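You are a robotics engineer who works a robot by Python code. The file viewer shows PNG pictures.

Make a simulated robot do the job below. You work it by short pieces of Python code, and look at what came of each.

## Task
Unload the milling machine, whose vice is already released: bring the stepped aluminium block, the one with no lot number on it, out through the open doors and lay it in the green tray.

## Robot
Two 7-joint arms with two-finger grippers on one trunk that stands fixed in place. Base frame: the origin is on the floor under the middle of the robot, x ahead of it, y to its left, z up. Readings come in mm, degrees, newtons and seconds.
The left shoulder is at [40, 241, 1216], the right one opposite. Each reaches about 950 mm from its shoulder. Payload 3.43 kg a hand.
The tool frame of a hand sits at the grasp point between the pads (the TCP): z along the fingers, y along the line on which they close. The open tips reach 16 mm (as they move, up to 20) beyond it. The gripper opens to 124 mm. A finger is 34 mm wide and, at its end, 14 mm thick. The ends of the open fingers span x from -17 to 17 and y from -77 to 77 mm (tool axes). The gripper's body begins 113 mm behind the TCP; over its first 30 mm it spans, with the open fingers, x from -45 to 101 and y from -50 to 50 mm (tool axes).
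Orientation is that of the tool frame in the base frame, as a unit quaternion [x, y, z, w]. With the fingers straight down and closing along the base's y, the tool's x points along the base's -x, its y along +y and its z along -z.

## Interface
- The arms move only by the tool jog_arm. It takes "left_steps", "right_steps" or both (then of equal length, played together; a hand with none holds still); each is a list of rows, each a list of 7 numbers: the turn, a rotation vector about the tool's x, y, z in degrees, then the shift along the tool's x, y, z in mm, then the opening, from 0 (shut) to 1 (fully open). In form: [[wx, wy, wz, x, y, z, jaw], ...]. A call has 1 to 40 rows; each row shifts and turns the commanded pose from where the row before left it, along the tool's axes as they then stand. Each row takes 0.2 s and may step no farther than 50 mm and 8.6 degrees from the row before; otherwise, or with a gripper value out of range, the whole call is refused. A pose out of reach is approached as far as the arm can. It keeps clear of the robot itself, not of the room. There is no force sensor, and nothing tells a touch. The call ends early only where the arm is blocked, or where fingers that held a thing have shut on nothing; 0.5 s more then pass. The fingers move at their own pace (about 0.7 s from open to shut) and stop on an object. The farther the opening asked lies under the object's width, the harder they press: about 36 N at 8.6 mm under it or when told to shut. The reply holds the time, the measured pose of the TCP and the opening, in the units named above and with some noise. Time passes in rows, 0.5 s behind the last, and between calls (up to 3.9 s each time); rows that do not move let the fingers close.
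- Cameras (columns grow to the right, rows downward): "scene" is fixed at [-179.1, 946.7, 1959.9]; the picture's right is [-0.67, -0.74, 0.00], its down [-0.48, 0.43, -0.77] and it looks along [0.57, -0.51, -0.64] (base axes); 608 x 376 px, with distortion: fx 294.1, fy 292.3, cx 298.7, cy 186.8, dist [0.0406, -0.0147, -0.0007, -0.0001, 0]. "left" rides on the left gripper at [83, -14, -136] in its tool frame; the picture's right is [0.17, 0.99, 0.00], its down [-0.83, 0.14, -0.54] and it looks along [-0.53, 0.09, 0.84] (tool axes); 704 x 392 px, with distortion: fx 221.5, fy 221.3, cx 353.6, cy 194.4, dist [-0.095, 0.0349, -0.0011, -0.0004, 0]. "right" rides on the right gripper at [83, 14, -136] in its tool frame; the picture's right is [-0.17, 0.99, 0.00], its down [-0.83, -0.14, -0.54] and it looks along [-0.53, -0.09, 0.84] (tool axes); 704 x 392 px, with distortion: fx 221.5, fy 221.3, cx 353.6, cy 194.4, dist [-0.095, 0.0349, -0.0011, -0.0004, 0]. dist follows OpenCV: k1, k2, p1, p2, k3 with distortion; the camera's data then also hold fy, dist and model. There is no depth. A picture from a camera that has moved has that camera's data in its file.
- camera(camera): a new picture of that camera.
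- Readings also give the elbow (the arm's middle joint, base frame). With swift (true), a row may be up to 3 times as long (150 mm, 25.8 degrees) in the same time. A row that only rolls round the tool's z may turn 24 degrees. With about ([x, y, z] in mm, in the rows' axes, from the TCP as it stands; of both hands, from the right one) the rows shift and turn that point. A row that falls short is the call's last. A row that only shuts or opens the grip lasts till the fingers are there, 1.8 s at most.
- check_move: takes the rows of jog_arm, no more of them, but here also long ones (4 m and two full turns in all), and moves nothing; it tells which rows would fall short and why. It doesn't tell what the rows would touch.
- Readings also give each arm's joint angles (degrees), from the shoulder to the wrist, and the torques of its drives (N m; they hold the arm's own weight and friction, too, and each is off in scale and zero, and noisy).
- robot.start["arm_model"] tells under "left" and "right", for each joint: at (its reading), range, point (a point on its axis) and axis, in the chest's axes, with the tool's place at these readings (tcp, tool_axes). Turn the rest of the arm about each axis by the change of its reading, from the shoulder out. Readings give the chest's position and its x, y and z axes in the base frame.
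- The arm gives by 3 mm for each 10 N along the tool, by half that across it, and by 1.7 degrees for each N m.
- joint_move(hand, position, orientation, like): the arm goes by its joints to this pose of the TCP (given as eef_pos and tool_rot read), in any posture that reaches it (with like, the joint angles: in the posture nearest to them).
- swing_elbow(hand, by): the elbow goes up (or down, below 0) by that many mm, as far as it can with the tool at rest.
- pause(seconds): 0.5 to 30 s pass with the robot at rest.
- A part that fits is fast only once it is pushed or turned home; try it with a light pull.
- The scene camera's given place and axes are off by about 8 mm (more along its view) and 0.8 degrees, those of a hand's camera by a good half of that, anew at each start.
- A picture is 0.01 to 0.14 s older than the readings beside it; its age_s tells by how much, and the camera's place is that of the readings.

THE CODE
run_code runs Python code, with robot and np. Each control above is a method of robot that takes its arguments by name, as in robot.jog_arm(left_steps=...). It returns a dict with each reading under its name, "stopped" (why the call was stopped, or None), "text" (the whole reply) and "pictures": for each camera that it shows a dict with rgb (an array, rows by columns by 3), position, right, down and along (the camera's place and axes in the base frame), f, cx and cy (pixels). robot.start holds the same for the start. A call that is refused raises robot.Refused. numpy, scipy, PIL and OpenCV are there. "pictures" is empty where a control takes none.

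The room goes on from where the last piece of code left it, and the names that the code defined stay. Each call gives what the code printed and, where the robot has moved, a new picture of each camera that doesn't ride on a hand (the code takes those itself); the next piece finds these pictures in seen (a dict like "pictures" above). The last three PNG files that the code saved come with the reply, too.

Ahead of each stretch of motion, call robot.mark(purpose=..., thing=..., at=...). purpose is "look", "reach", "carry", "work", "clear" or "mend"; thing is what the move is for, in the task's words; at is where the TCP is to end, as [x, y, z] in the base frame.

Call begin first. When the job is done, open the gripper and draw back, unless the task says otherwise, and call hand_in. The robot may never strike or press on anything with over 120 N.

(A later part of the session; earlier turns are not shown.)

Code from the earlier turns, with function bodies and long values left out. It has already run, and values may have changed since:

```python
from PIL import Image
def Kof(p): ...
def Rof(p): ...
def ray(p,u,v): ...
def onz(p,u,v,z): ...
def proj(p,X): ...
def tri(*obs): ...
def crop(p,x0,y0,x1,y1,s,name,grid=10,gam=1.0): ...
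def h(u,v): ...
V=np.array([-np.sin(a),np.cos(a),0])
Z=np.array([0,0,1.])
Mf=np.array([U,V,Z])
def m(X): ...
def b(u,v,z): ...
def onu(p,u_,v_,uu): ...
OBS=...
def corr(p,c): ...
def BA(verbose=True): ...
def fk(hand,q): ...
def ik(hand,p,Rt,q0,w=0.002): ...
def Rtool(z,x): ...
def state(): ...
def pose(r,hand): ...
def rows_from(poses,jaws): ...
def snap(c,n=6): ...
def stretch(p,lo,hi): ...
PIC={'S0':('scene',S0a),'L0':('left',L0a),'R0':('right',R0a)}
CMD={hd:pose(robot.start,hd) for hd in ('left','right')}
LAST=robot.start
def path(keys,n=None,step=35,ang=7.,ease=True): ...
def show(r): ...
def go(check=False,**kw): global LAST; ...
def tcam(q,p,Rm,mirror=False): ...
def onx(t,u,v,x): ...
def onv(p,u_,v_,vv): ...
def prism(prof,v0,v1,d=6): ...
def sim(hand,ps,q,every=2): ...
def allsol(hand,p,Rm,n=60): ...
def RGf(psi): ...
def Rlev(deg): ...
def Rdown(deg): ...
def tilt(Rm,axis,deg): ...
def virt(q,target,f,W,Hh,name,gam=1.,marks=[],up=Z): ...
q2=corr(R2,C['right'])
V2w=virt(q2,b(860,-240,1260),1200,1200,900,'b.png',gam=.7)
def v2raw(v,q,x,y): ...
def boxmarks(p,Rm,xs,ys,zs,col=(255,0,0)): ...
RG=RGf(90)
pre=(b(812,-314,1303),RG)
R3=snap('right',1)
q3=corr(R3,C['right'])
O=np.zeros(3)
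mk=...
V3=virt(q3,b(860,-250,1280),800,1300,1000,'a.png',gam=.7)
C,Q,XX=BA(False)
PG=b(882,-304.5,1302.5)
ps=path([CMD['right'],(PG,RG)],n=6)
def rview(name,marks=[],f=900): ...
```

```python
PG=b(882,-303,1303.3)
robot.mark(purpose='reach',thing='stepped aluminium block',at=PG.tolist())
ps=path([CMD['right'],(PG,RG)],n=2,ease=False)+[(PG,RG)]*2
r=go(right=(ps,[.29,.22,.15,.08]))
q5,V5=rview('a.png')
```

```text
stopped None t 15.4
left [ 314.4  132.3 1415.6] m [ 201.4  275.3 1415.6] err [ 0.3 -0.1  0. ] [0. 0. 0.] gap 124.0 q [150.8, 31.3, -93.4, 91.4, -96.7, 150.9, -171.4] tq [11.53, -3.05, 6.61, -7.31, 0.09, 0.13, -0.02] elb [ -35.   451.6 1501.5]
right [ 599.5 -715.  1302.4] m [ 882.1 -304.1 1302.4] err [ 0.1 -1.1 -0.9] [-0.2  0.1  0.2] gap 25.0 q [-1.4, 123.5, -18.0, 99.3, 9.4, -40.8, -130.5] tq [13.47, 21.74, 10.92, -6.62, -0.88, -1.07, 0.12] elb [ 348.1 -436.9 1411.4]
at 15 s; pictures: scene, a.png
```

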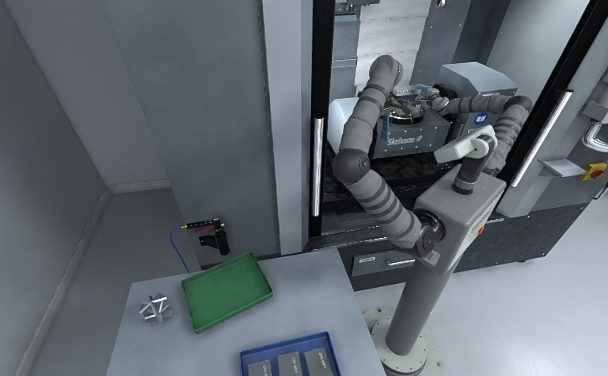

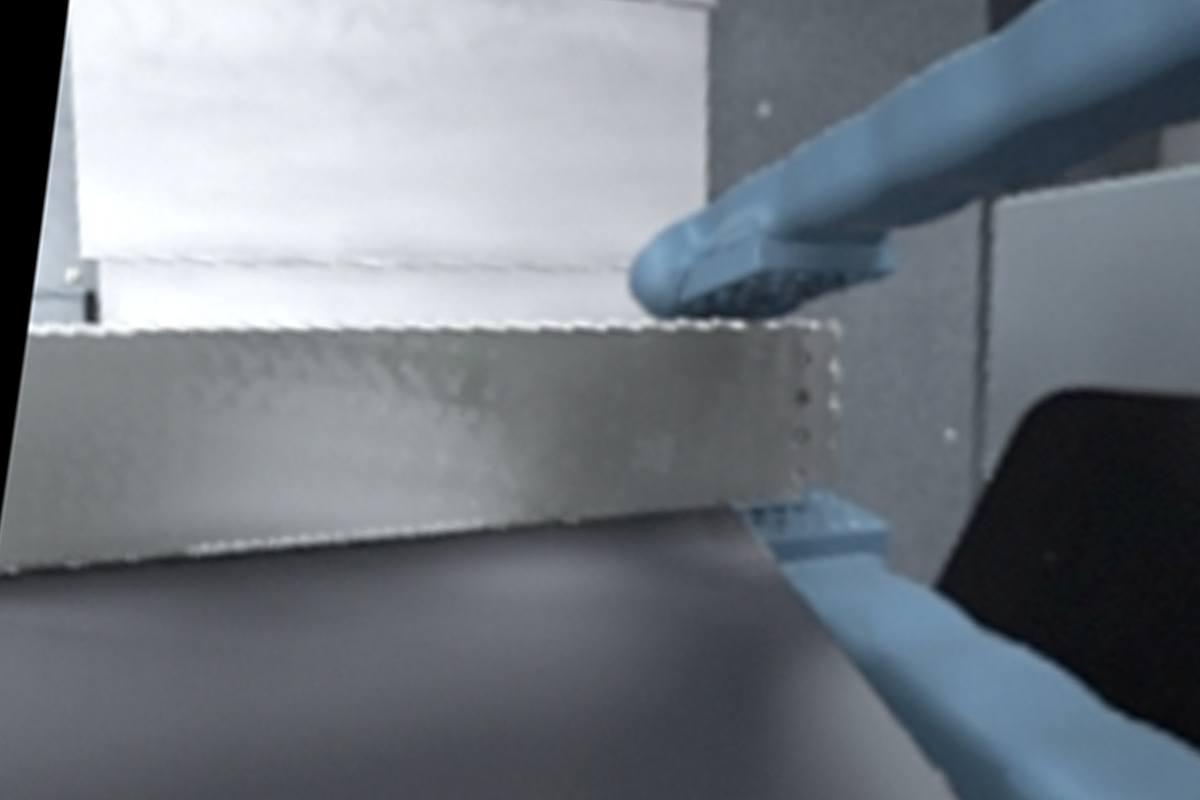

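```python
PS=b(882,-334,1304)
robot.mark(purpose='work',thing='stepped aluminium block',at=PS.tolist())
ps=path([CMD['right'],(PS,RG)],n=6)
r=go(right=(ps,.08))
q6,V6=rview('a.png',marks=boxmarks(O,Mf.T,(854,934),(-306.3-31,-156-31),(1289,1314.4)))
```

```text
stopped None t 17.0
left [ 314.5  132.3 1415.5] m [ 201.4  275.4 1415.5] err [ 0.4 -0.  -0.1] [0. 0. 0.] gap 124.0 q [150.8, 31.3, -93.4, 91.4, -96.7, 150.9, -171.4] tq [12.07, -2.91, 6.72, -7.44, 0.01, 0.16, -0.02] elb [ -35.   451.6 1501.5]
right [ 583.5 -741.1 1302.6] m [ 881.9 -334.7 1302.6] err [-0.1 -0.7 -1.4] [-0.3  0.5  0.4] gap 25.0 q [3.0, 122.4, -22.7, 97.6, 5.2, -36.5, -130.5] tq [13.86, 22.31, 11.04, -7.15, -0.83, -1.36, 0.21] elb [ 335.2 -448.5 1404.3]
at 17 s; pictures: scene, a.png
```

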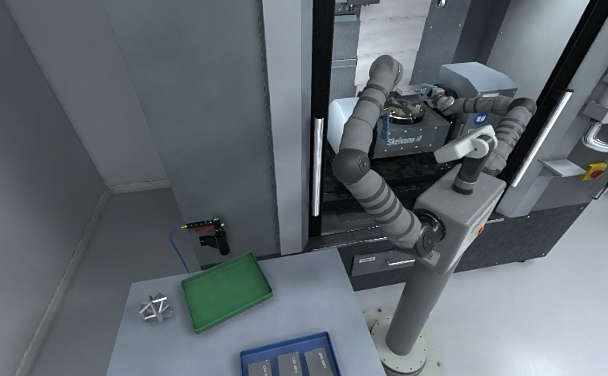

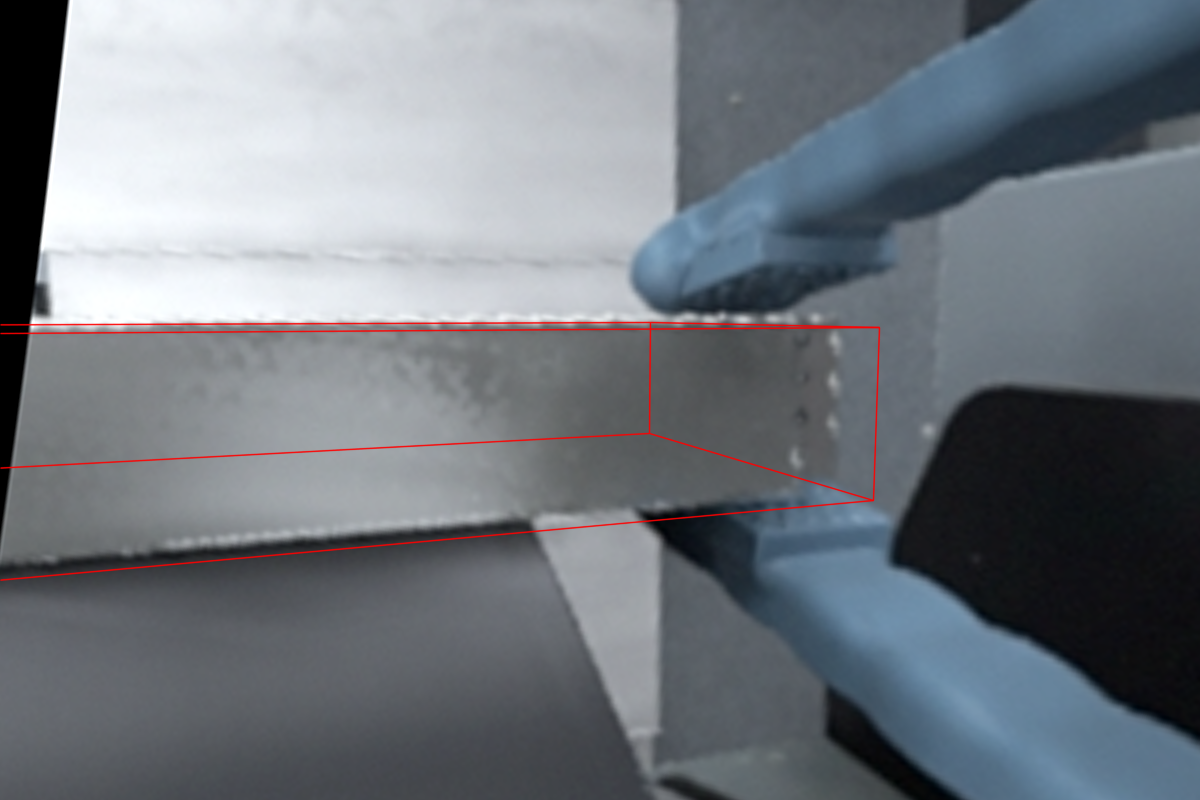

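```python
PG=b(882,-304,1303)
robot.mark(purpose='reach',thing='stepped aluminium block',at=PG.tolist())
P1=(b(882,-334,1303),RG)
ps=[CMD['right'],P1,P1]+path([P1,(PG,RG)],n=5)[1:]
r=go(right=(ps,[.2,.35]+[.35]*5))
q7,V7=rview('a.png',marks=boxmarks(O,Mf.T,(854,934),(-306.3-31,-156-31),(1289,1314.4)))
```

```text
stopped None t 19.4
left [ 314.2  132.4 1415.6] m [ 201.1  275.3 1415.6] err [ 0.1 -0.1  0. ] [0. 0. 0.] gap 124.0 q [150.9, 31.3, -93.4, 91.4, -96.7, 150.9, -171.4] tq [11.2, -2.38, 6.88, -7.62, 0.07, 0.13, -0.04] elb [ -35.   451.6 1501.5]
right [ 599.7 -713.  1304.4] m [ 881.3 -302.3 1304.4] err [-0.7  1.7  1.4] [ 0.1 -0.3  0.3] gap 43.8 q [-1.2, 123.4, -18.1, 99.6, 9.0, -41.4, -129.7] tq [10.6, 18.93, 9.27, -4.58, -0.54, -0.72, 0.1] elb [ 349.1 -433.1 1406.5]
at 19 s; pictures: scene, a.png
```

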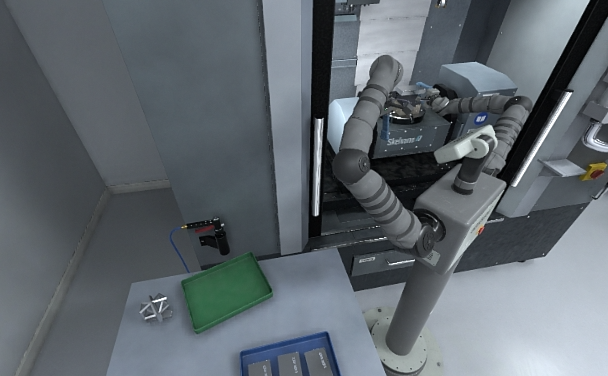

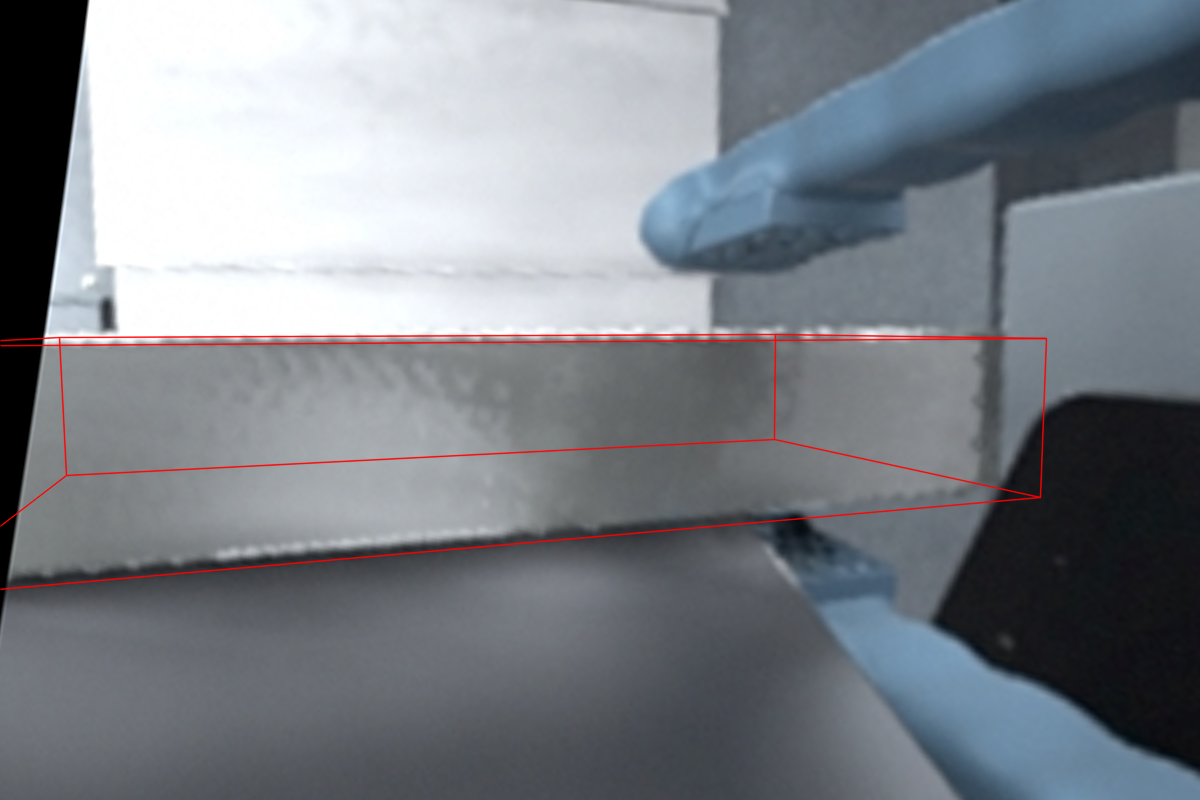

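```python
PG=b(883,-305.5,1302.5)
robot.mark(purpose='reach',thing='stepped aluminium block',at=PG.tolist())
ps=[CMD['right']]+[(PG,RG)]*4
r=go(right=(ps,[.28,.21,.12,0]))
q8,V8=rview('a.png')
if 21<r['right_finger_gap']<28:
    PL=PG+35*Z
    robot.mark(purpose='carry',thing='stepped aluminium block',at=PL.tolist())
    r=go(right=(path([CMD['right'],(PL,RG)],n=6),0))
    q9,V9=rview('b.png')
```

```text
stopped None t 20.9
left [ 314.2  132.6 1415.6] m [ 201.   275.5 1415.6] err [-0.1  0.1  0. ] [0. 0. 0.] gap 124.0 q [150.8, 31.3, -93.4, 91.4, -96.7, 150.9, -171.4] tq [11.76, -3.05, 6.45, -7.3, 0.05, 0.12, 0.01] elb [ -35.   451.6 1501.5]
right [ 599.5 -715.6 1301.4] m [ 882.4 -304.6 1301.4] err [-0.6  0.9 -1.1] [ 0.1 -0.2  0.3] gap 25.1 q [-1.2, 123.2, -18.2, 99.3, 8.7, -41.1, -129.7] tq [11.64, 19.87, 9.04, -5.01, -0.12, -0.58, 0.15] elb [ 352.6 -436.  1408.1]
stopped None t 22.5
left [ 314.5  132.  1415.6] m [ 201.6  275.1 1415.6] err [ 0.5 -0.3  0. ] [0. 0. 0.] gap 124.0 q [150.8, 31.3, -93.4, 91.4, -96.7, 150.9, -171.4] tq [11.29, -2.84, 7.07, -7.5, 0.11, 0.13, -0.01] elb [ -35.   451.6 1501.5]
right [ 599.5 -716.  1337.4] m [ 882.6 -305.  1337.4] err [-0.4  0.5 -0.1] [-0.   0.3 -0. ] gap 25.1 q [-1.3, 128.5, -18.3, 97.4, 12.1, -36.8, -130.3] tq [15.36, 22.86, 11.95, -8.69, -1.0, -1.67, 0.45] elb [ 339.  -413.9 1432.7]
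at 23 s; pictures: scene, a.png, b.png
```

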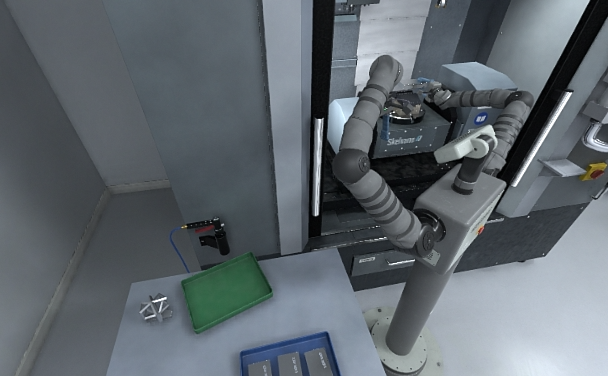

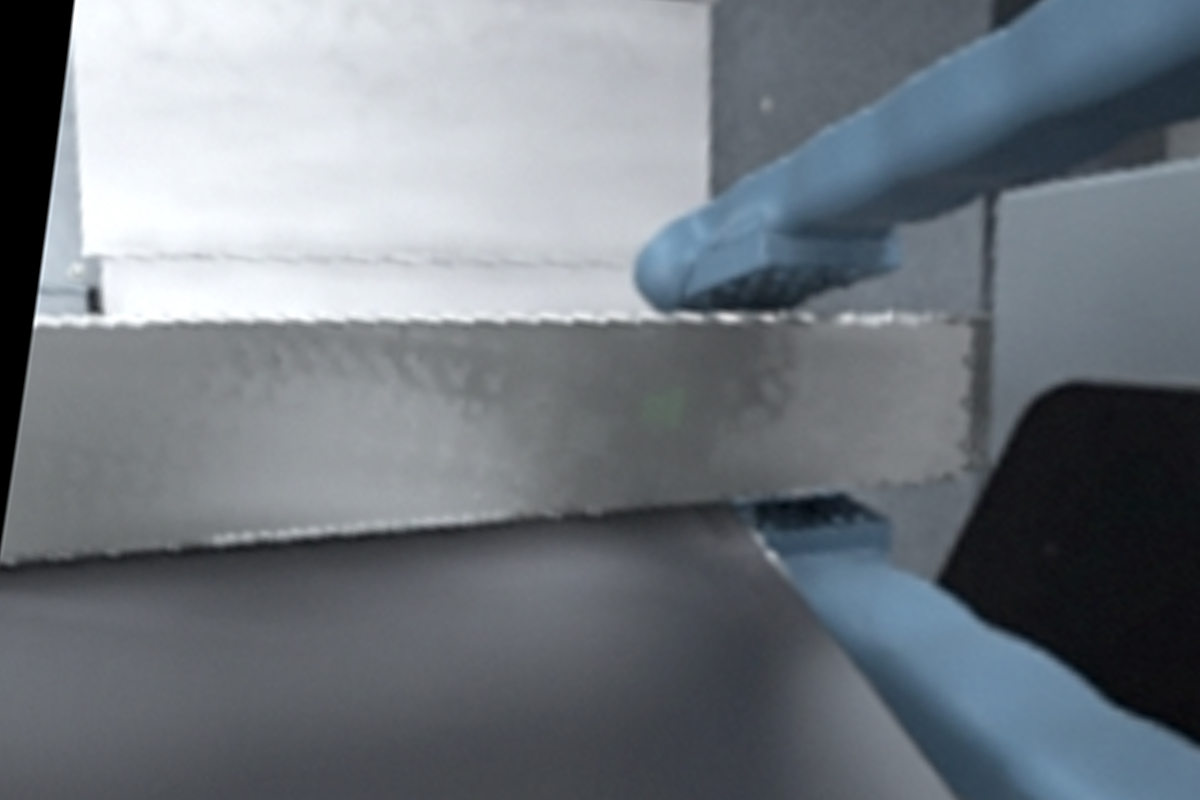

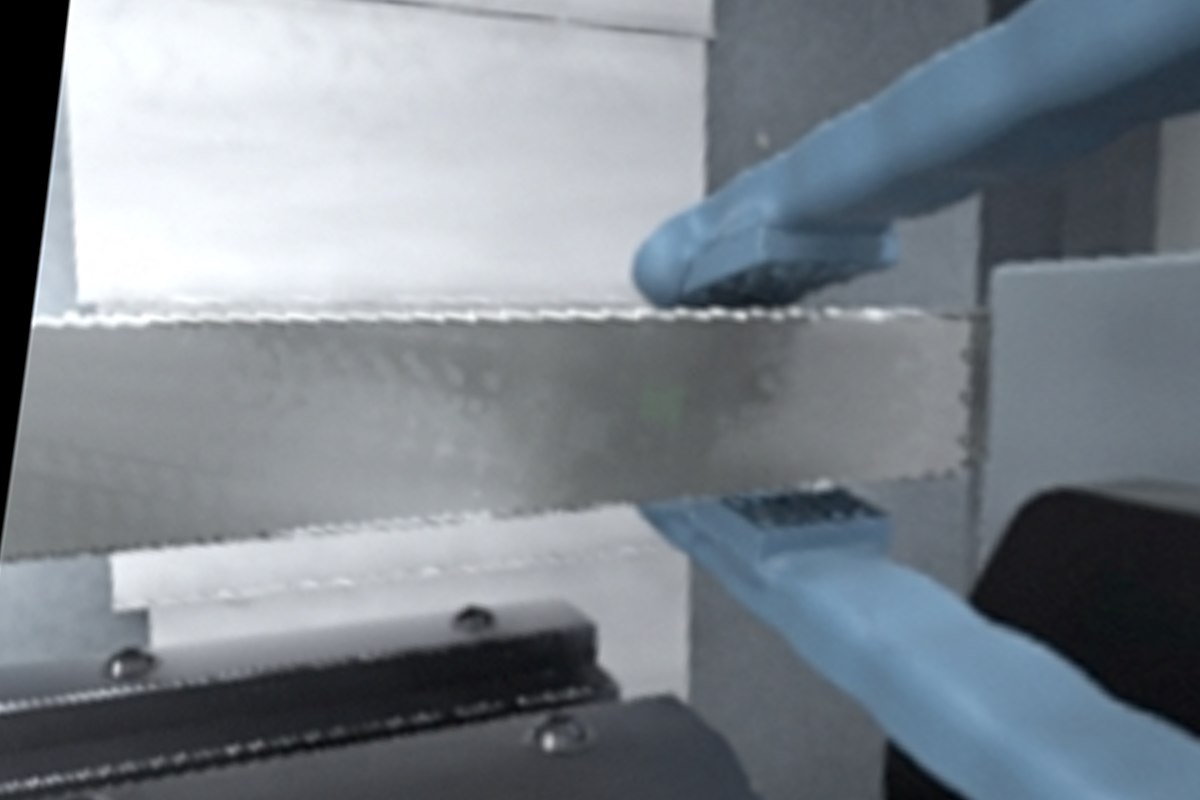

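```python
BC=np.array([42.8,0,11.6])
def wpath(A,B,n,bump=25):
    # path in which the wrist moves smoothly and the hand turns about it
    ps=path([(A[0]-200*A[1][:,2],A[1]),(B[0]-200*B[1][:,2],B[1])],n=n)
    d=np.array([np.linalg.norm(p-ps[0][0]) for p,_ in ps]);d/=d[-1]
    return [(p+200*Rm[:,2]+bump*np.sin(np.pi*s)*Z,Rm) for (p,Rm),s in zip(ps,d)]
TRAY=np.array([525,670,830.])
for c,be in [((314,132,1320),90),((330,90,1320),90),((340,60,1320),90),((340,60,1300),95),((350,100,1320),90),((350,100,1320),100)]:
    c=np.array(c,float);Rh=Rlev(be);H=(c-Rh@BC,Rh)
    ps=wpath(CMD['right'],H,30)+[(H[0]-100*Rh[:,2],Rh)]
    print(c,be,robot.check_move(right_steps=rows_from(ps,[0]*40))['text'])
    la=be+90
    keys=[CMD['left'],(c+90*Z,Rdown(la)),(c+10*Z,Rdown(la)),(np.array([340,400,1200.]),Rdown(220)),(TRAY+100*Z,Rdown(257)),(TRAY,Rdown(257))]
    print('   L',robot.check_move(left_steps=rows_from(keys,[1]*5))['text'])
```

```text
[ 314.  132. 1320.] 90 every row is in reach
   L every row is in reach
[ 330.   90. 1320.] 90 every row is in reach
   L every row is in reach
[ 340.   60. 1320.] 90 every row is in reach
   L every row is in reach
[ 340.   60. 1300.] 95 right hand would fall short: row 25, 26, 27, 28, 29, 30, 31 (row 25: joint 1, 7 at its end (1 is at the shoulder); short by 10.0 mm and 2.0 degrees; another posture of the arm reaches the last pose)
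   L every row is in reach
[ 350.  100. 1320.] 90 right hand would fall short: row 27, 28, 29, 30, 31 (row 27: joint 1, 7 at its end (1 is at the shoulder); short by 9.0 mm and 2.0 degrees; another posture of the arm reaches the last pose)
   L every row is in reach
[ 350.  100. 1320.] 100 right hand would fall short: row 25, 26, 27, 28, 29, 30, 31 (row 25: joint 1, 7 at its end (1 is at the shoulder); short by 19.0 mm and 4.0 degrees; another posture of the arm reaches the last pose)
   L every row is in reach
at 23 s; pictures: scene
```

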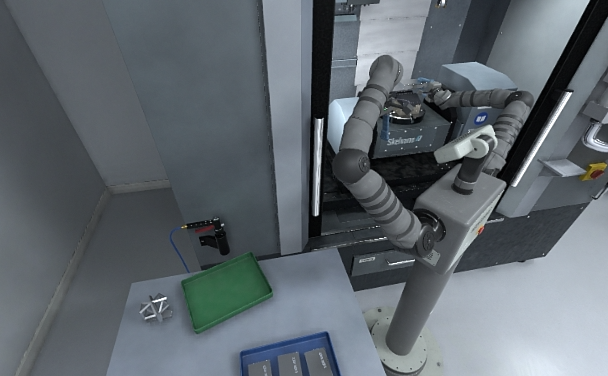

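```python
for c,be in [((314,132,1330),90),((318,110,1335),82),((320,100,1335),75)]:
    c=np.array(c,float);Rh=Rlev(be);H=(c-Rh@BC,Rh)
    ps=wpath(CMD['right'],H,30)+[(H[0]-100*Rh[:,2],Rh)]
    print(c,be,robot.check_move(right_steps=rows_from(ps,[0]*40))['text'])
    sim('right',ps,LAST['right_joint angles'],every=5)
    la=be+90
    keys=[CMD['left'],(c+70*Z,Rdown(la)),(c+10*Z,Rdown(la)),(np.array([340,400,1200.]),Rdown(220)),(TRAY+100*Z,Rdown(257)),(TRAY,Rdown(257))]
    print('   L',robot.check_move(left_steps=rows_from(keys,[1]*5))['text'])
    sim('left',keys,LAST['left_joint angles'],every=1)
```

```text
[ 314.  132. 1330.] 90 every row is in reach
0 [  -1.  128.  -18.   97.   12.  -37. -130.] 0.0 elb [ 340. -421. 1434.] wr [ 638. -306. 1338.] ('vice', 184) ('vice', 85) ('vice', 32)
5 [   4.  127.  -16.  105.    6.  -33. -131.] 0.0 elb [ 326. -433. 1431.] wr [ 608. -275. 1344.] ('rdoor', 203) ('vice', 108) ('vice', 56)
10 [   7.  123.   -6.  118.   -3.  -24. -133.] 0.0 elb [ 322. -447. 1417.] wr [ 547. -208. 1355.] ('rdoor', 191) ('vice', 183) ('vice', 123)
15 [  -3.  119.   14.  127.  -10.  -16. -132.] 0.0 elb [ 356. -437. 1398.] wr [ 493. -134. 1359.] ('rdoor', 194) ('support', 207) ('support', 145)
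20 [ -31.  120.   49.  132.  -21.  -11. -126.] 0.0 elb [ 421. -386. 1379.] wr [ 442.  -54. 1352.] ('rdoor', 245) ('support', 280) ('support', 213)
25 [ -61.  131.   81.  132.  -31.   -4. -124.] 0.0 elb [ 490. -286. 1341.] wr [ 393.   34. 1338.] ('trunn', 299) ('ldoor', 208) ('ldoor', 184)
30 [-59. 140.  78. 129. -94. -11. -58.] 0.0 elb [ 492. -232. 1365.] wr [ 370.   77. 1330.] ('ldoor', 288) ('ldoor', 190) ('ldoor', 150)
31 [ -39.  128.   53.  133. -116.  -30.  -25.] 0.0 elb [ 443. -336. 1395.] wr [ 422.   -9. 1330.] ('rdoor', 294) ('ldoor', 262) ('ldoor', 231)
   L every row is in reach
0 [ 151.   31.  -93.   91.  -97.  151. -171.] 0.0 elb [ -35.  451. 1502.] wr [ 201.  275. 1661.] ('ldoor', 246) ('ldoor', 211) ('ldoor', 166)
1 [ 148.   32.  -91.   95.  -96.  148. -167.] 0.0 elb [ -30.  462. 1493.] wr [ 201.  275. 1645.] ('ldoor', 246) ('ldoor', 206) ('ldoor', 161)
2 [ 140.   36.  -86.  106.  -93.  139. -153.] 0.0 elb [ -17.  494. 1458.] wr [ 201.  275. 1585.] ('ldoor', 238) ('ldoor', 196) ('ldoor', 151)
3 [ 144.   78. -108.  119. -125.  151. -157.] 0.0 elb [-210.  565. 1296.] wr [  85.  518. 1445.] ('ldoor', 297) ('ldoor', 297) ('ldoor', 236)
4 [  95.   67. -107.   55. -111.   97. -145.] 0.0 elb [-111.  594. 1222.] wr [ 105.  845. 1175.] ('ldoor', 462) ('ldoor', 478) ('ldoor', 357)
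5 [  81.   63. -104.   49. -103.   84. -143.] 0.0 elb [ -89.  593. 1178.] wr [ 105.  845. 1075.] ('ldoor', 455) ('ldoor', 478) ('ldoor', 357)
[ 318.  110. 1335.] 82 every row is in reach
0 [  -1.  128.  -18.   97.   12.  -37. -130.] 0.0 elb [ 340. -421. 1434.] wr [ 638. -306. 1338.] ('vice', 184) ('vice', 85) ('vice', 32)
5 [   4.  127.  -17.  105.    7.  -34. -131.] 0.0 elb [ 324. -433. 1432.] wr [ 607. -278. 1344.] ('rdoor', 203) ('vice', 109) ('vice', 58)
10 [  10.  124.   -9.  119.   -1.  -25. -133.] 0.0 elb [ 313. -449. 1421.] wr [ 544. -216. 1357.] ('rdoor', 191) ('vice', 181) ('vice', 125)
15 [   4.  120.    7.  129.   -7.  -18. -132.] 0.0 elb [ 336. -446. 1406.] wr [ 486. -150. 1361.] ('rdoor', 188) ('support', 215) ('support', 160)
20 [ -18.  119.   37.  135.  -15.  -14. -127.] 0.0 elb [ 392. -408. 1394.] wr [ 432.  -78. 1356.] ('rdoor', 223) ('support', 279) ('support', 212)
25 [ -46.  128.   67.  137.  -27.  -13. -119.] 0.0 elb [ 458. -322. 1381.] wr [3.800e+02 1.000e+00 1.342e+03] ('rdoor', 308) ('ldoor', 237) ('ldoor', 219)
30 [ -56.  135.   78.  136.  -32.  -10. -117.] 0.0 elb [ 484. -268. 1366.] wr [ 356.   39. 1335.] ('trunn', 320) ('ldoor', 217) ('ldoor', 183)
31 [-21. 126.  38. 141. -98. -29. -39.] 0.1 elb [ 396. -376. 1423.] wr [ 395.  -53. 1335.] ('rdoor', 255) ('ldoor', 299) ('ldoor', 272)
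   L every row is in reach
0 [ 151.   31.  -93.   91.  -97.  151. -171.] 0.0 elb [ -35.  451. 1502.] wr [ 201.  275. 1661.] ('ldoor', 246) ('ldoor', 211) ('ldoor', 166)
1 [ 151.   29.  -95.   92.  -90.  143. -172.] 2.3 elb [ -26.  442. 1507.] wr [ 214.  258. 1649.] ('ldoor', 241) ('ldoor', 203) ('ldoor', 157)
2 [ 144.   33.  -91.  103.  -87.  133. -160.] 0.0 elb [ -14.  473. 1479.] wr [ 216.  258. 1590.] ('ldoor', 237) ('ldoor', 192) ('ldoor', 145)
3 [ 148.   77. -114.  119. -123.  149. -156.] 0.0 elb [-213.  563. 1301.] wr [  85.  518. 1445.] ('ldoor', 297) ('ldoor', 297) ('ldoor', 236)
4 [  98.   67. -112.   55. -108.   96. -145.] 0.0 elb [-110.  594. 1228.] wr [ 105.  845. 1175.] ('ldoor', 462) ('ldoor', 478) ('ldoor', 357)
5 [  83.   63. -109.   49.  -99.   82. -143.] 0.0 elb [ -87.  594. 1184.] wr [ 105.  845. 1075.] ('ldoor', 454) ('ldoor', 478) ('ldoor', 357)
[ 320.  100. 1335.] 75 right hand would fall short: row 31 (row 31: joint 4 at its end (1 is at the shoulder); short by 59.0 mm and 0.0 degrees; no clear posture reaches the last pose from here; it does with the tool turned by [-14.0, 4.0, 0.0] degrees about the base axes)
0 [  -1.  128.  -18.   97.   12.  -37. -130.] 0.0 elb [ 340. -421. 1434.] wr [ 638. -306. 1338.] ('vice', 184) ('vice', 85) ('vice', 32)
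5 [   4.  128.  -17.  105.    7.  -34. -131.] 0.0 elb [ 322. -433. 1434.] wr [ 605. -280. 1344.] ('rdoor', 204) ('vice', 109) ('vice', 59)
10 [  11.  126.  -12.  120.   -0.  -27. -132.] 0.0 elb [ 305. -450. 1426.] wr [ 538. -221. 1357.] ('rdoor', 193) ('vice', 183) ('vice', 129)
15 [   8.  122.    2.  131.   -4.  -21. -132.] 0.0 elb [ 320. -450. 1415.] wr [ 476. -159. 1361.] ('rdoor', 188) ('support', 222) ('support', 173)
20 [  -9.  121.   28.  138.  -10.  -19. -126.] 0.0 elb [ 367. -418. 1411.] wr [ 417.  -92. 1356.] ('rdoor', 212) ('support', 283) ('support', 216)
25 [ -33.  129.   55.  142.  -20.  -22. -116.] 0.0 elb [ 426. -338. 1417.] wr [ 360.  -19. 1342.] ('rdoor', 292) ('ldoor', 255) ('ldoor', 241)
30 [ -42.  136.   65.  141.  -24.  -22. -112.] 0.0 elb [ 449. -287. 1418.] wr [ 335.   16. 1335.] ('rdoor', 343) ('ldoor', 235) ('ldoor', 205)
31 [-14. 124.  34. 144. -93. -24. -44.] 12.7 elb [ 376. -399. 1422.] wr [ 378.  -74. 1344.] ('rdoor', 231) ('ldoor', 322) ('ldoor', 299)
   L left hand would fall short: row 1 (row 1: joint 7 at its end (1 is at the shoulder); short by 25.0 mm and 12.0 degrees; another posture of the arm reaches the last pose)
0 [ 151.   31.  -93.   91.  -97.  151. -171.] 0.0 elb [ -35.  451. 1502.] wr [ 201.  275. 1661.] ('ldoor', 246) ('ldoor', 211) ('ldoor', 166)
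1 [ 148.   29.  -90.   94.  -90.  140. -172.] 13.9 elb [ -14.  448. 1500.] wr [ 213.  249. 1643.] ('ldoor', 246) ('ldoor', 202) ('ldoor', 146)
2 [ 142.   31.  -88.  102.  -89.  134. -166.] 0.0 elb [  -0.  471. 1476.] wr [ 223.  250. 1590.] ('ldoor', 236) ('ldoor', 191) ('ldoor', 133)
3 [ 145.   78. -110.  119. -124.  150. -157.] 0.0 elb [-211.  564. 1298.] wr [  85.  518. 1445.] ('ldoor', 297) ('ldoor', 297) ('ldoor', 236)
4 [  96.   67. -109.   55. -110.   97. -145.] 0.0 elb [-111.  594. 1224.] wr [ 105.  845. 1175.] ('ldoor', 462) ('ldoor', 478) ('ldoor', 357)
5 [  82.   63. -106.   49. -101.   83. -143.] 0.0 elb [ -88.  593. 1180.] wr [ 105.  845. 1075.] ('ldoor', 455) ('ldoor', 478) ('ldoor', 357)
at 23 s; pictures: scene
```

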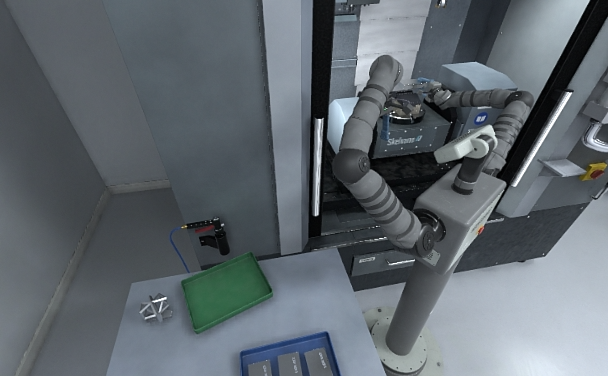

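```python
for c,be in [((360,40,1335),90),((340,60,1335),90),((330,60,1335),95),((380,20,1335),90)]:
    c=np.array(c,float);Rh=Rlev(be);H=(c-Rh@BC,Rh)
    ps=wpath(CMD['right'],H,30)+[(H[0]-100*Rh[:,2],Rh)]
    print(c,be,robot.check_move(right_steps=rows_from(ps,[0]*40))['text'])
    sim('right',ps,LAST['right_joint angles'],every=6)
    la=be+90
    keys=[CMD['left'],(c+75*Z,Rdown(la)),(c+10*Z,Rdown(la)),(np.array([340,400,1200.]),Rdown(220)),(TRAY+100*Z,Rdown(257)),(TRAY,Rdown(257))]
    print('   L',robot.check_move(left_steps=rows_from(keys,[1]*5))['text'])
    sim('left',keys[:3],LAST['left_joint angles'],every=1)
```

```text
[ 360.   40. 1335.] 90 every row is in reach
0 [  -1.  128.  -18.   97.   12.  -37. -130.] 0.0 elb [ 340. -421. 1434.] wr [ 638. -306. 1338.] ('vice', 184) ('vice', 85) ('vice', 32)
6 [   4.  125.  -14.  105.    3.  -29. -132.] 0.0 elb [ 328. -438. 1424.] wr [ 607. -270. 1347.] ('rdoor', 198) ('vice', 112) ('vice', 58)
12 [   4.  118.    1.  116.  -10.  -13. -136.] 0.0 elb [ 342. -453. 1390.] wr [ 558. -200. 1360.] ('rdoor', 180) ('cradle', 194) ('vice', 130)
18 [ -23.  111.   38.  123.  -18.    1. -140.] 0.0 elb [ 400. -434. 1342.] wr [ 516. -121. 1359.] ('rdoor', 198) ('support', 208) ('support', 136)
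24 [ -63.  117.   81.  125.  -10.   15. -157.] 0.0 elb [ 470. -362. 1302.] wr [ 478.  -31. 1345.] ('support', 263) ('support', 263) ('support', 210)
30 [ -66.  126.   84.  124.    1.   23. -172.] 5.3 elb [ 491. -310. 1311.] wr [ 455.   20. 1342.] ('support', 273) ('ldoor', 230) ('ldoor', 206)
31 [ -66.  112.   85.  123.   -9.   40. -172.] 6.2 elb [ 457. -391. 1280.] wr [ 505.  -66. 1342.] ('rdoor', 240) ('support', 251) ('support', 203)
   L every row is in reach
0 [ 151.   31.  -93.   91.  -97.  151. -171.] 0.0 elb [ -35.  451. 1502.] wr [ 201.  275. 1661.] ('ldoor', 246) ('ldoor', 211) ('ldoor', 166)
1 [ 145.   17.  -92.   79.  -97.  146. -167.] 0.0 elb [  48.  401. 1510.] wr [ 288.  220. 1655.] ('ldoor', 203) ('ldoor', 184) ('ldoor', 125)
2 [ 136.   21.  -85.   92.  -96.  136. -151.] 0.0 elb [  66.  440. 1472.] wr [ 288.  220. 1590.] ('ldoor', 202) ('ldoor', 170) ('ldoor', 106)
[ 340.   60. 1335.] 90 every row is in reach
0 [  -1.  128.  -18.   97.   12.  -37. -130.] 0.0 elb [ 340. -421. 1434.] wr [ 638. -306. 1338.] ('vice', 184) ('vice', 85) ('vice', 32)
6 [   4.  126.  -15.  106.    3.  -30. -132.] 0.0 elb [ 326. -438. 1425.] wr [ 603. -269. 1347.] ('rdoor', 198) ('vice', 115) ('vice', 61)
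12 [   5.  119.   -0.  118.   -9.  -15. -135.] 0.0 elb [ 336. -454. 1394.] wr [ 547. -197. 1360.] ('rdoor', 180) ('cradle', 199) ('vice', 140)
18 [ -19.  112.   35.  126.  -17.   -2. -137.] 0.0 elb [ 394. -434. 1352.] wr [ 499. -117. 1359.] ('rdoor', 197) ('support', 220) ('support', 148)
24 [ -62.  119.   82.  129.  -15.   10. -149.] 0.0 elb [ 471. -357. 1307.] wr [ 454.  -25. 1345.] ('rdoor', 275) ('ldoor', 266) ('support', 233)
30 [ -66.  128.   85.  128.    4.   17. -172.] 3.6 elb [ 494. -299. 1315.] wr [ 428.   28. 1340.] ('trunn', 280) ('ldoor', 224) ('ldoor', 194)
31 [ -66.  112.   85.  127.   -6.   35. -172.] 2.2 elb [ 460. -387. 1282.] wr [ 480.  -58. 1338.] ('rdoor', 244) ('support', 266) ('support', 230)
   L every row is in reach
0 [ 151.   31.  -93.   91.  -97.  151. -171.] 0.0 elb [ -35.  451. 1502.] wr [ 201.  275. 1661.] ('ldoor', 246) ('ldoor', 211) ('ldoor', 166)
1 [ 146.   21.  -90.   84.  -96.  146. -165.] 0.0 elb [  28.  416. 1508.] wr [ 260.  226. 1655.] ('ldoor', 219) ('ldoor', 194) ('ldoor', 140)
2 [ 137.   25.  -84.   97.  -94.  136. -150.] 0.0 elb [  47.  454. 1471.] wr [ 260.  226. 1590.] ('ldoor', 217) ('ldoor', 180) ('ldoor', 124)
[ 330.   60. 1335.] 95 every row is in reach
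0 [  -1.  128.  -18.   97.   12.  -37. -130.] 0.0 elb [ 340. -421. 1434.] wr [ 638. -306. 1338.] ('vice', 184) ('vice', 85) ('vice', 32)
6 [   4.  125.  -14.  106.    2.  -29. -132.] 0.0 elb [ 327. -439. 1423.] wr [ 604. -268. 1347.] ('rdoor', 197) ('vice', 115) ('vice', 60)
12 [   4.  118.    1.  117.  -10.  -13. -136.] 0.0 elb [ 342. -455. 1388.] wr [ 550. -195. 1360.] ('rdoor', 179) ('cradle', 197) ('vice', 142)
18 [ -25.  111.   41.  125.  -18.    2. -140.] 0.0 elb [ 404. -430. 1341.] wr [ 505. -112. 1359.] ('rdoor', 202) ('support', 220) ('support', 148)
24 [ -65.  120.   85.  127.  -10.   15. -157.] 0.0 elb [ 478. -348. 1301.] wr [ 462.  -17. 1345.] ('support', 274) ('ldoor', 261) ('support', 233)
30 [ -66.  129.   86.  125.    1.   23. -172.] 8.7 elb [ 496. -291. 1318.] wr [ 434.   37. 1346.] ('trunn', 280) ('ldoor', 220) ('ldoor', 187)
31 [ -66.  115.   85.  124.   -8.   41. -172.] 10.5 elb [ 467. -373. 1288.] wr [ 490.  -45. 1347.] ('support', 258) ('support', 258) ('support', 223)
   L every row is in reach
0 [ 151.   31.  -93.   91.  -97.  151. -171.] 0.0 elb [ -35.  451. 1502.] wr [ 201.  275. 1661.] ('ldoor', 246) ('ldoor', 211) ('ldoor', 166)
1 [ 146.   21.  -89.   85.  -95.  146. -158.] 0.0 elb [  26.  418. 1508.] wr [ 252.  221. 1655.] ('ldoor', 229) ('ldoor', 203) ('ldoor', 154)
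2 [ 137.   25.  -83.   98.  -93.  136. -143.] 0.0 elb [  45.  455. 1471.] wr [ 252.  221. 1590.] ('ldoor', 224) ('ldoor', 189) ('ldoor', 140)
[ 380.   20. 1335.] 90 every row is in reach
0 [  -1.  128.  -18.   97.   12.  -37. -130.] 0.0 elb [ 340. -421. 1434.] wr [ 638. -306. 1338.] ('vice', 184) ('vice', 85) ('vice', 32)
6 [   3.  125.  -14.  104.    2.  -29. -132.] 0.0 elb [ 331. -437. 1422.] wr [ 611. -271. 1347.] ('rdoor', 198) ('vice', 110) ('vice', 55)
12 [   2.  117.    2.  114.  -11.  -12. -136.] 0.0 elb [ 348. -452. 1385.] wr [ 568. -202. 1360.] ('rdoor', 180) ('vice', 187) ('vice', 120)
18 [ -26.  110.   41.  120.  -18.    5. -143.] 0.0 elb [ 405. -433. 1333.] wr [ 533. -125. 1359.] ('rdoor', 200) ('support', 196) ('support', 124)
24 [ -62.  117.   79.  122.   -6.   20. -164.] 0.0 elb [ 467. -366. 1301.] wr [ 502.  -37. 1345.] ('support', 245) ('support', 245) ('support', 188)
30 [ -66.  125.   84.  121.   -3.   28. -172.] 7.8 elb [ 489. -319. 1308.] wr [ 481.   13. 1344.] ('support', 253) ('ldoor', 240) ('ldoor', 213)
31 [ -66.  111.   84.  119.  -12.   46. -172.] 10.7 elb [ 456. -393. 1279.] wr [ 529.  -74. 1346.] ('rdoor', 238) ('support', 238) ('support', 178)
   L every row is in reach
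0 [ 151.   31.  -93.   91.  -97.  151. -171.] 0.0 elb [ -35.  451. 1502.] wr [ 201.  275. 1661.] ('ldoor', 246) ('ldoor', 211) ('ldoor', 166)
1 [ 144.   13.  -93.   74.  -98.  146. -169.] 0.0 elb [  67.  382. 1510.] wr [ 315.  213. 1655.] ('ldoor', 191) ('ldoor', 179) ('ldoor', 114)
2 [ 135.   17.  -87.   87.  -97.  136. -154.] 0.0 elb [  85.  424. 1473.] wr [ 315.  213. 1590.] ('ldoor', 189) ('ldoor', 164) ('ldoor', 93)
at 23 s; pictures: scene
```

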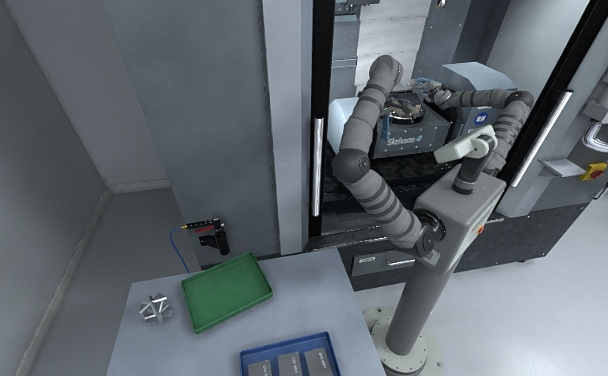

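```python
for c,be in [((320,85,1325),80),((315,70,1330),82),((330,50,1325),76)]:
    c=np.array(c,float);Rh=Rlev(be);H=(c-Rh@BC,Rh);la=be+90
    ps=wpath(CMD['right'],H,30)
    pl_=[CMD['left']]*12+path([CMD['left'],(c+85*Z,Rdown(la))],n=18)
    print(c,be);go(check=True,right=(ps,0),left=(pl_,1))
    sim('right',ps,LAST['right_joint angles'],every=10)
    sim('left',pl_,LAST['left_joint angles'],every=30)
```

```text
[ 320.   85. 1325.] 80
30 rows; check: every row is in reach
0 [  -1.  128.  -18.   97.   12.  -37. -130.] 0.0 elb [ 340. -421. 1434.] wr [ 638. -306. 1338.] ('vice', 184) ('vice', 85) ('vice', 32)
10 [  10.  124.  -11.  118.   -2.  -25. -133.] 0.0 elb [ 312. -453. 1417.] wr [ 546. -223. 1354.] ('rdoor', 188) ('vice', 176) ('vice', 122)
20 [ -15.  117.   32.  136.  -15.  -13. -129.] 0.0 elb [ 385. -424. 1382.] wr [ 436.  -95. 1349.] ('rdoor', 207) ('support', 269) ('support', 202)
30 [ -56.  130.   76.  139.  -32.  -10. -119.] 0.0 elb [ 480. -298. 1356.] wr [ 362.   14. 1325.] ('trunn', 316) ('ldoor', 236) ('ldoor', 206)
0 [ 151.   31.  -93.   91.  -97.  151. -171.] 0.0 elb [ -35.  451. 1502.] wr [ 201.  275. 1661.] ('ldoor', 246) ('ldoor', 211) ('ldoor', 166)
30 [ 150.   26.  -93.   89.  -90.  142. -172.] 3.1 elb [  -7.  429. 1512.] wr [ 228.  238. 1653.] ('ldoor', 239) ('ldoor', 206) ('ldoor', 150)
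[ 315.   70. 1330.] 82
30 rows; check: every row is in reach
0 [  -1.  128.  -18.   97.   12.  -37. -130.] 0.0 elb [ 340. -421. 1434.] wr [ 638. -306. 1338.] ('vice', 184) ('vice', 85) ('vice', 32)
10 [  11.  123.  -11.  118.   -3.  -23. -133.] 0.0 elb [ 312. -455. 1414.] wr [ 549. -227. 1355.] ('rdoor', 186) ('vice', 175) ('vice', 120)
20 [ -15.  114.   33.  135.  -16.   -8. -132.] 0.0 elb [ 386. -432. 1368.] wr [ 444. -103. 1352.] ('rdoor', 198) ('support', 267) ('support', 199)
30 [ -62.  126.   83.  138.  -28.   -3. -127.] 0.0 elb [ 485. -312. 1328.] wr [ 374.    3. 1330.] ('trunn', 295) ('ldoor', 247) ('ldoor', 216)
0 [ 151.   31.  -93.   91.  -97.  151. -171.] 0.0 elb [ -35.  451. 1502.] wr [ 201.  275. 1661.] ('ldoor', 246) ('ldoor', 211) ('ldoor', 166)
30 [ 147.   23.  -89.   87.  -94.  147. -171.] 0.0 elb [  12.  422. 1511.] wr [ 234.  222. 1660.] ('ldoor', 243) ('ldoor', 215) ('ldoor', 158)
[ 330.   50. 1325.] 76
30 rows; check: left hand would fall short: row 26 (row 26: joint 7 at its end (1 is at the shoulder); short by 7.0 mm and 3.0 degrees; another posture of the arm reaches the last pose)
0 [  -1.  128.  -18.   97.   12.  -37. -130.] 0.0 elb [ 340. -421. 1434.] wr [ 638. -306. 1338.] ('vice', 184) ('vice', 85) ('vice', 32)
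10 [  12.  124.  -12.  117.   -2.  -24. -133.] 0.0 elb [ 309. -456. 1416.] wr [ 549. -232. 1354.] ('rdoor', 186) ('vice', 171) ('vice', 118)
20 [  -8.  114.   24.  136.  -14.  -11. -132.] 0.0 elb [ 371. -443. 1372.] wr [ 444. -118. 1349.] ('rdoor', 187) ('support', 258) ('support', 192)
30 [ -52.  123.   73.  141.  -29.   -8. -122.] 0.0 elb [ 466. -340. 1346.] wr [ 373.  -20. 1325.] ('rdoor', 291) ('ldoor', 262) ('ldoor', 238)
0 [ 151.   31.  -93.   91.  -97.  151. -171.] 0.0 elb [ -35.  451. 1502.] wr [ 201.  275. 1661.] ('ldoor', 246) ('ldoor', 211) ('ldoor', 166)
30 [ 147.   21.  -91.   86.  -90.  140. -172.] 7.0 elb [  22.  412. 1513.] wr [ 252.  213. 1652.] ('ldoor', 235) ('ldoor', 206) ('ldoor', 139)
at 23 s; pictures: scene
```

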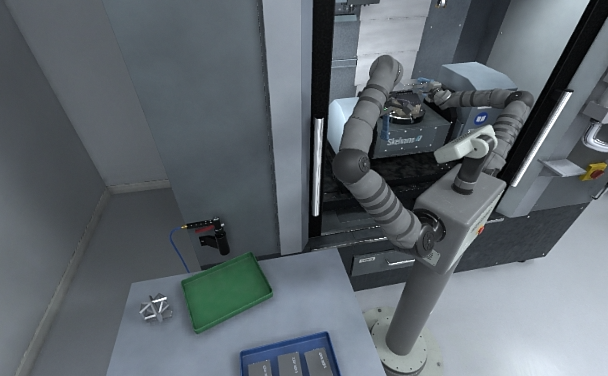

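```python
c=np.array([318,110,1333.]);be=82;Rh=Rlev(be);H=(c-Rh@BC,Rh)
ps=wpath(CMD['right'],H,28,bump=20)
robot.mark(purpose='carry',thing='stepped aluminium block',at=H[0].tolist())
r=go(right=(ps,0))
pr,Rr_=pose(LAST,'right')
blk=boxmarks(pr,Rr_,(-32.3,118),(-12.7,12.7),(-28.4,51.6))
q10,V10=rview('a.png')
L2=snap('left',1);ql2=corr(L2,C['left'])
VL2=virt(ql2,pr+Rr_@BC,900,1100,1000,'b.png',marks=blk,up=np.array([1.,0,0]))
```

```text
stopped None t 29.4
left [ 314.4  132.5 1415.5] m [ 201.3  275.5 1415.5] err [ 0.2  0.1 -0.1] [0. 0. 0.] gap 124.0 q [150.8, 31.3, -93.4, 91.4, -96.7, 150.9, -171.4] tq [11.56, -2.68, 7.14, -7.96, 0.08, 0.19, -0.06] elb [ -35.   451.6 1501.5]
right [ 357.    93.4 1333.2] m [ 257.9  263.9 1333.2] err [-2.  -0.2  0.2] [ 0.2 -0.3  0.1] gap 25.1 q [-55.7, 135.0, 77.1, 136.3, -33.7, -11.1, -115.4] tq [17.48, 1.44, 10.86, -6.39, 0.19, -1.96, 0.44] elb [ 483.4 -267.2 1368.5]
at 29 s; pictures: scene, a.png, b.png
```

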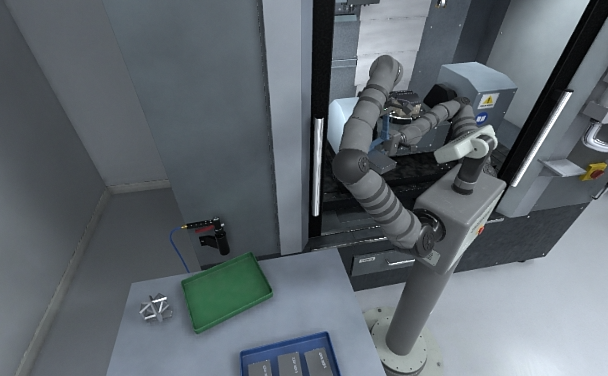

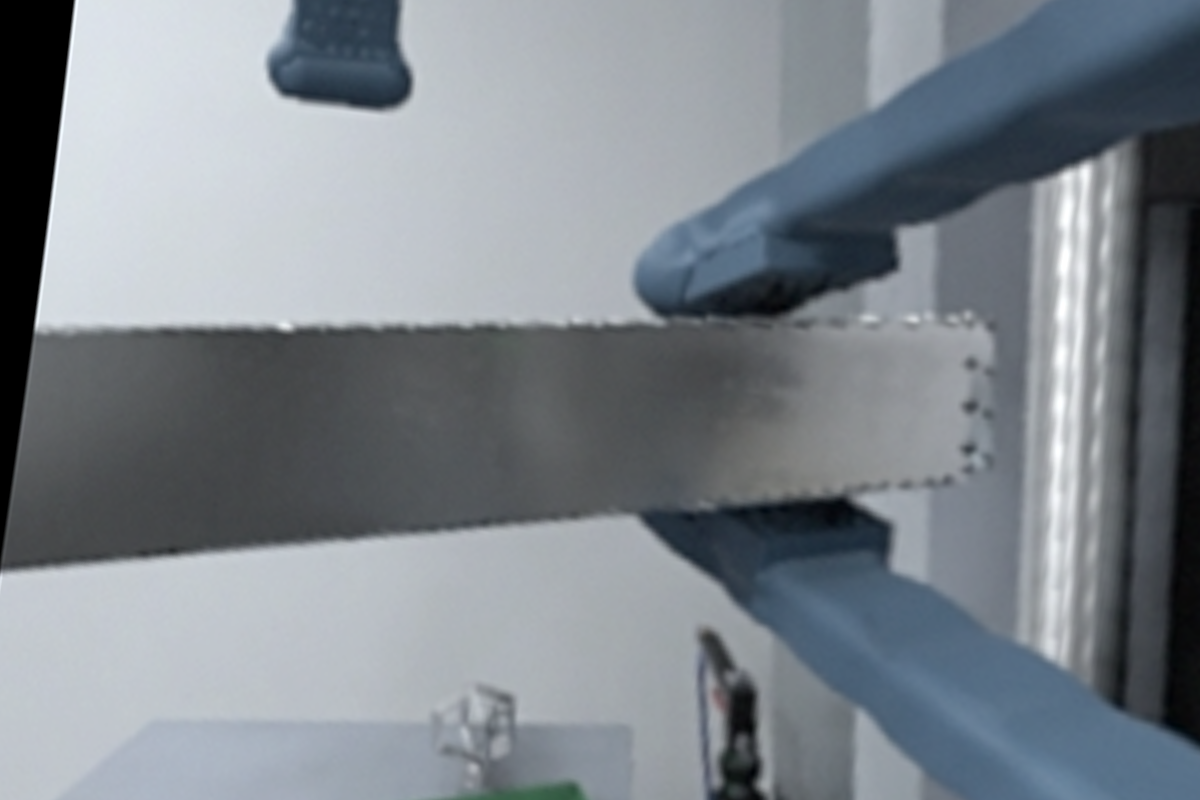

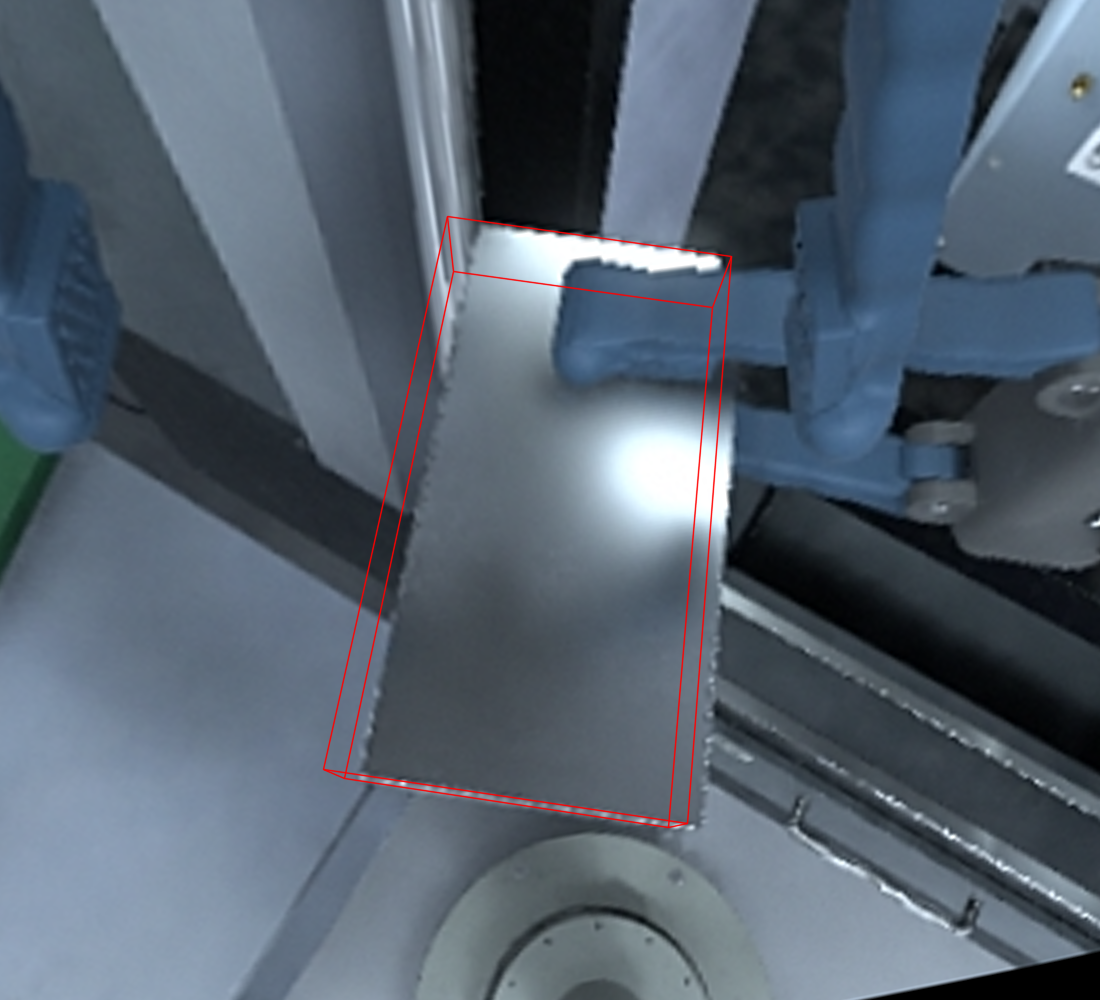

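```python
zt=pr[2]+12.6
E={n:onz(VL2,*uv,zt) for n,uv in {'far-free':(360,773),'near-free':(701,829),'far-end':(480,226),'near-mid':(735,420),'near-end':(722,258)}.items()}
for n in E: print(n,E[n].round(1),(Rr_.T@(E[n]-pr)).round(1))
print('finger tip',(Rr_.T@(onz(VL2,556,320,zt+7)-pr)).round(1))
pl2,Rl2=pose(LAST,'left');tl=tcam(ql2,pl2,Rl2)
print('symmetry of own fingers',onx(tl,262.5,181,12),onx(tl,439.5,209,12),onx(tl,264.5,214,-12),onx(tl,427,236,-12))
R10=snap('right',1)
Image.fromarray(np.rot90(R10['rgb'])).resize((784,1408),Image.LANCZOS).save('a.png')
Image.fromarray(L2['rgb']).resize((1408,784),Image.LANCZOS).save('b.png')
```

```text
far-free [ 246.4  152.7 1345.8] [117.7  13.2  43.5]
near-free [ 235.    78.6 1345.8] [118.7  13.3 -31.5]
far-end [ 393.3  130.9 1345.8] [-30.8  12.4  42.1]
near-mid [ 334.    63.6 1345.8] [ 18.6  12.8 -32.7]
near-end [ 384.4   63.4 1345.8] [-31.3  12.5 -25.9]
finger tip [ 0.7 19.6 16.7]
symmetry of own fingers [ 12.  -57.9 -19.1] [ 12.   55.6 -20.9] [-12.  -57.  -21.3] [-12.   55.8 -21. ]
at 29 s; pictures: a.png, b.png
```

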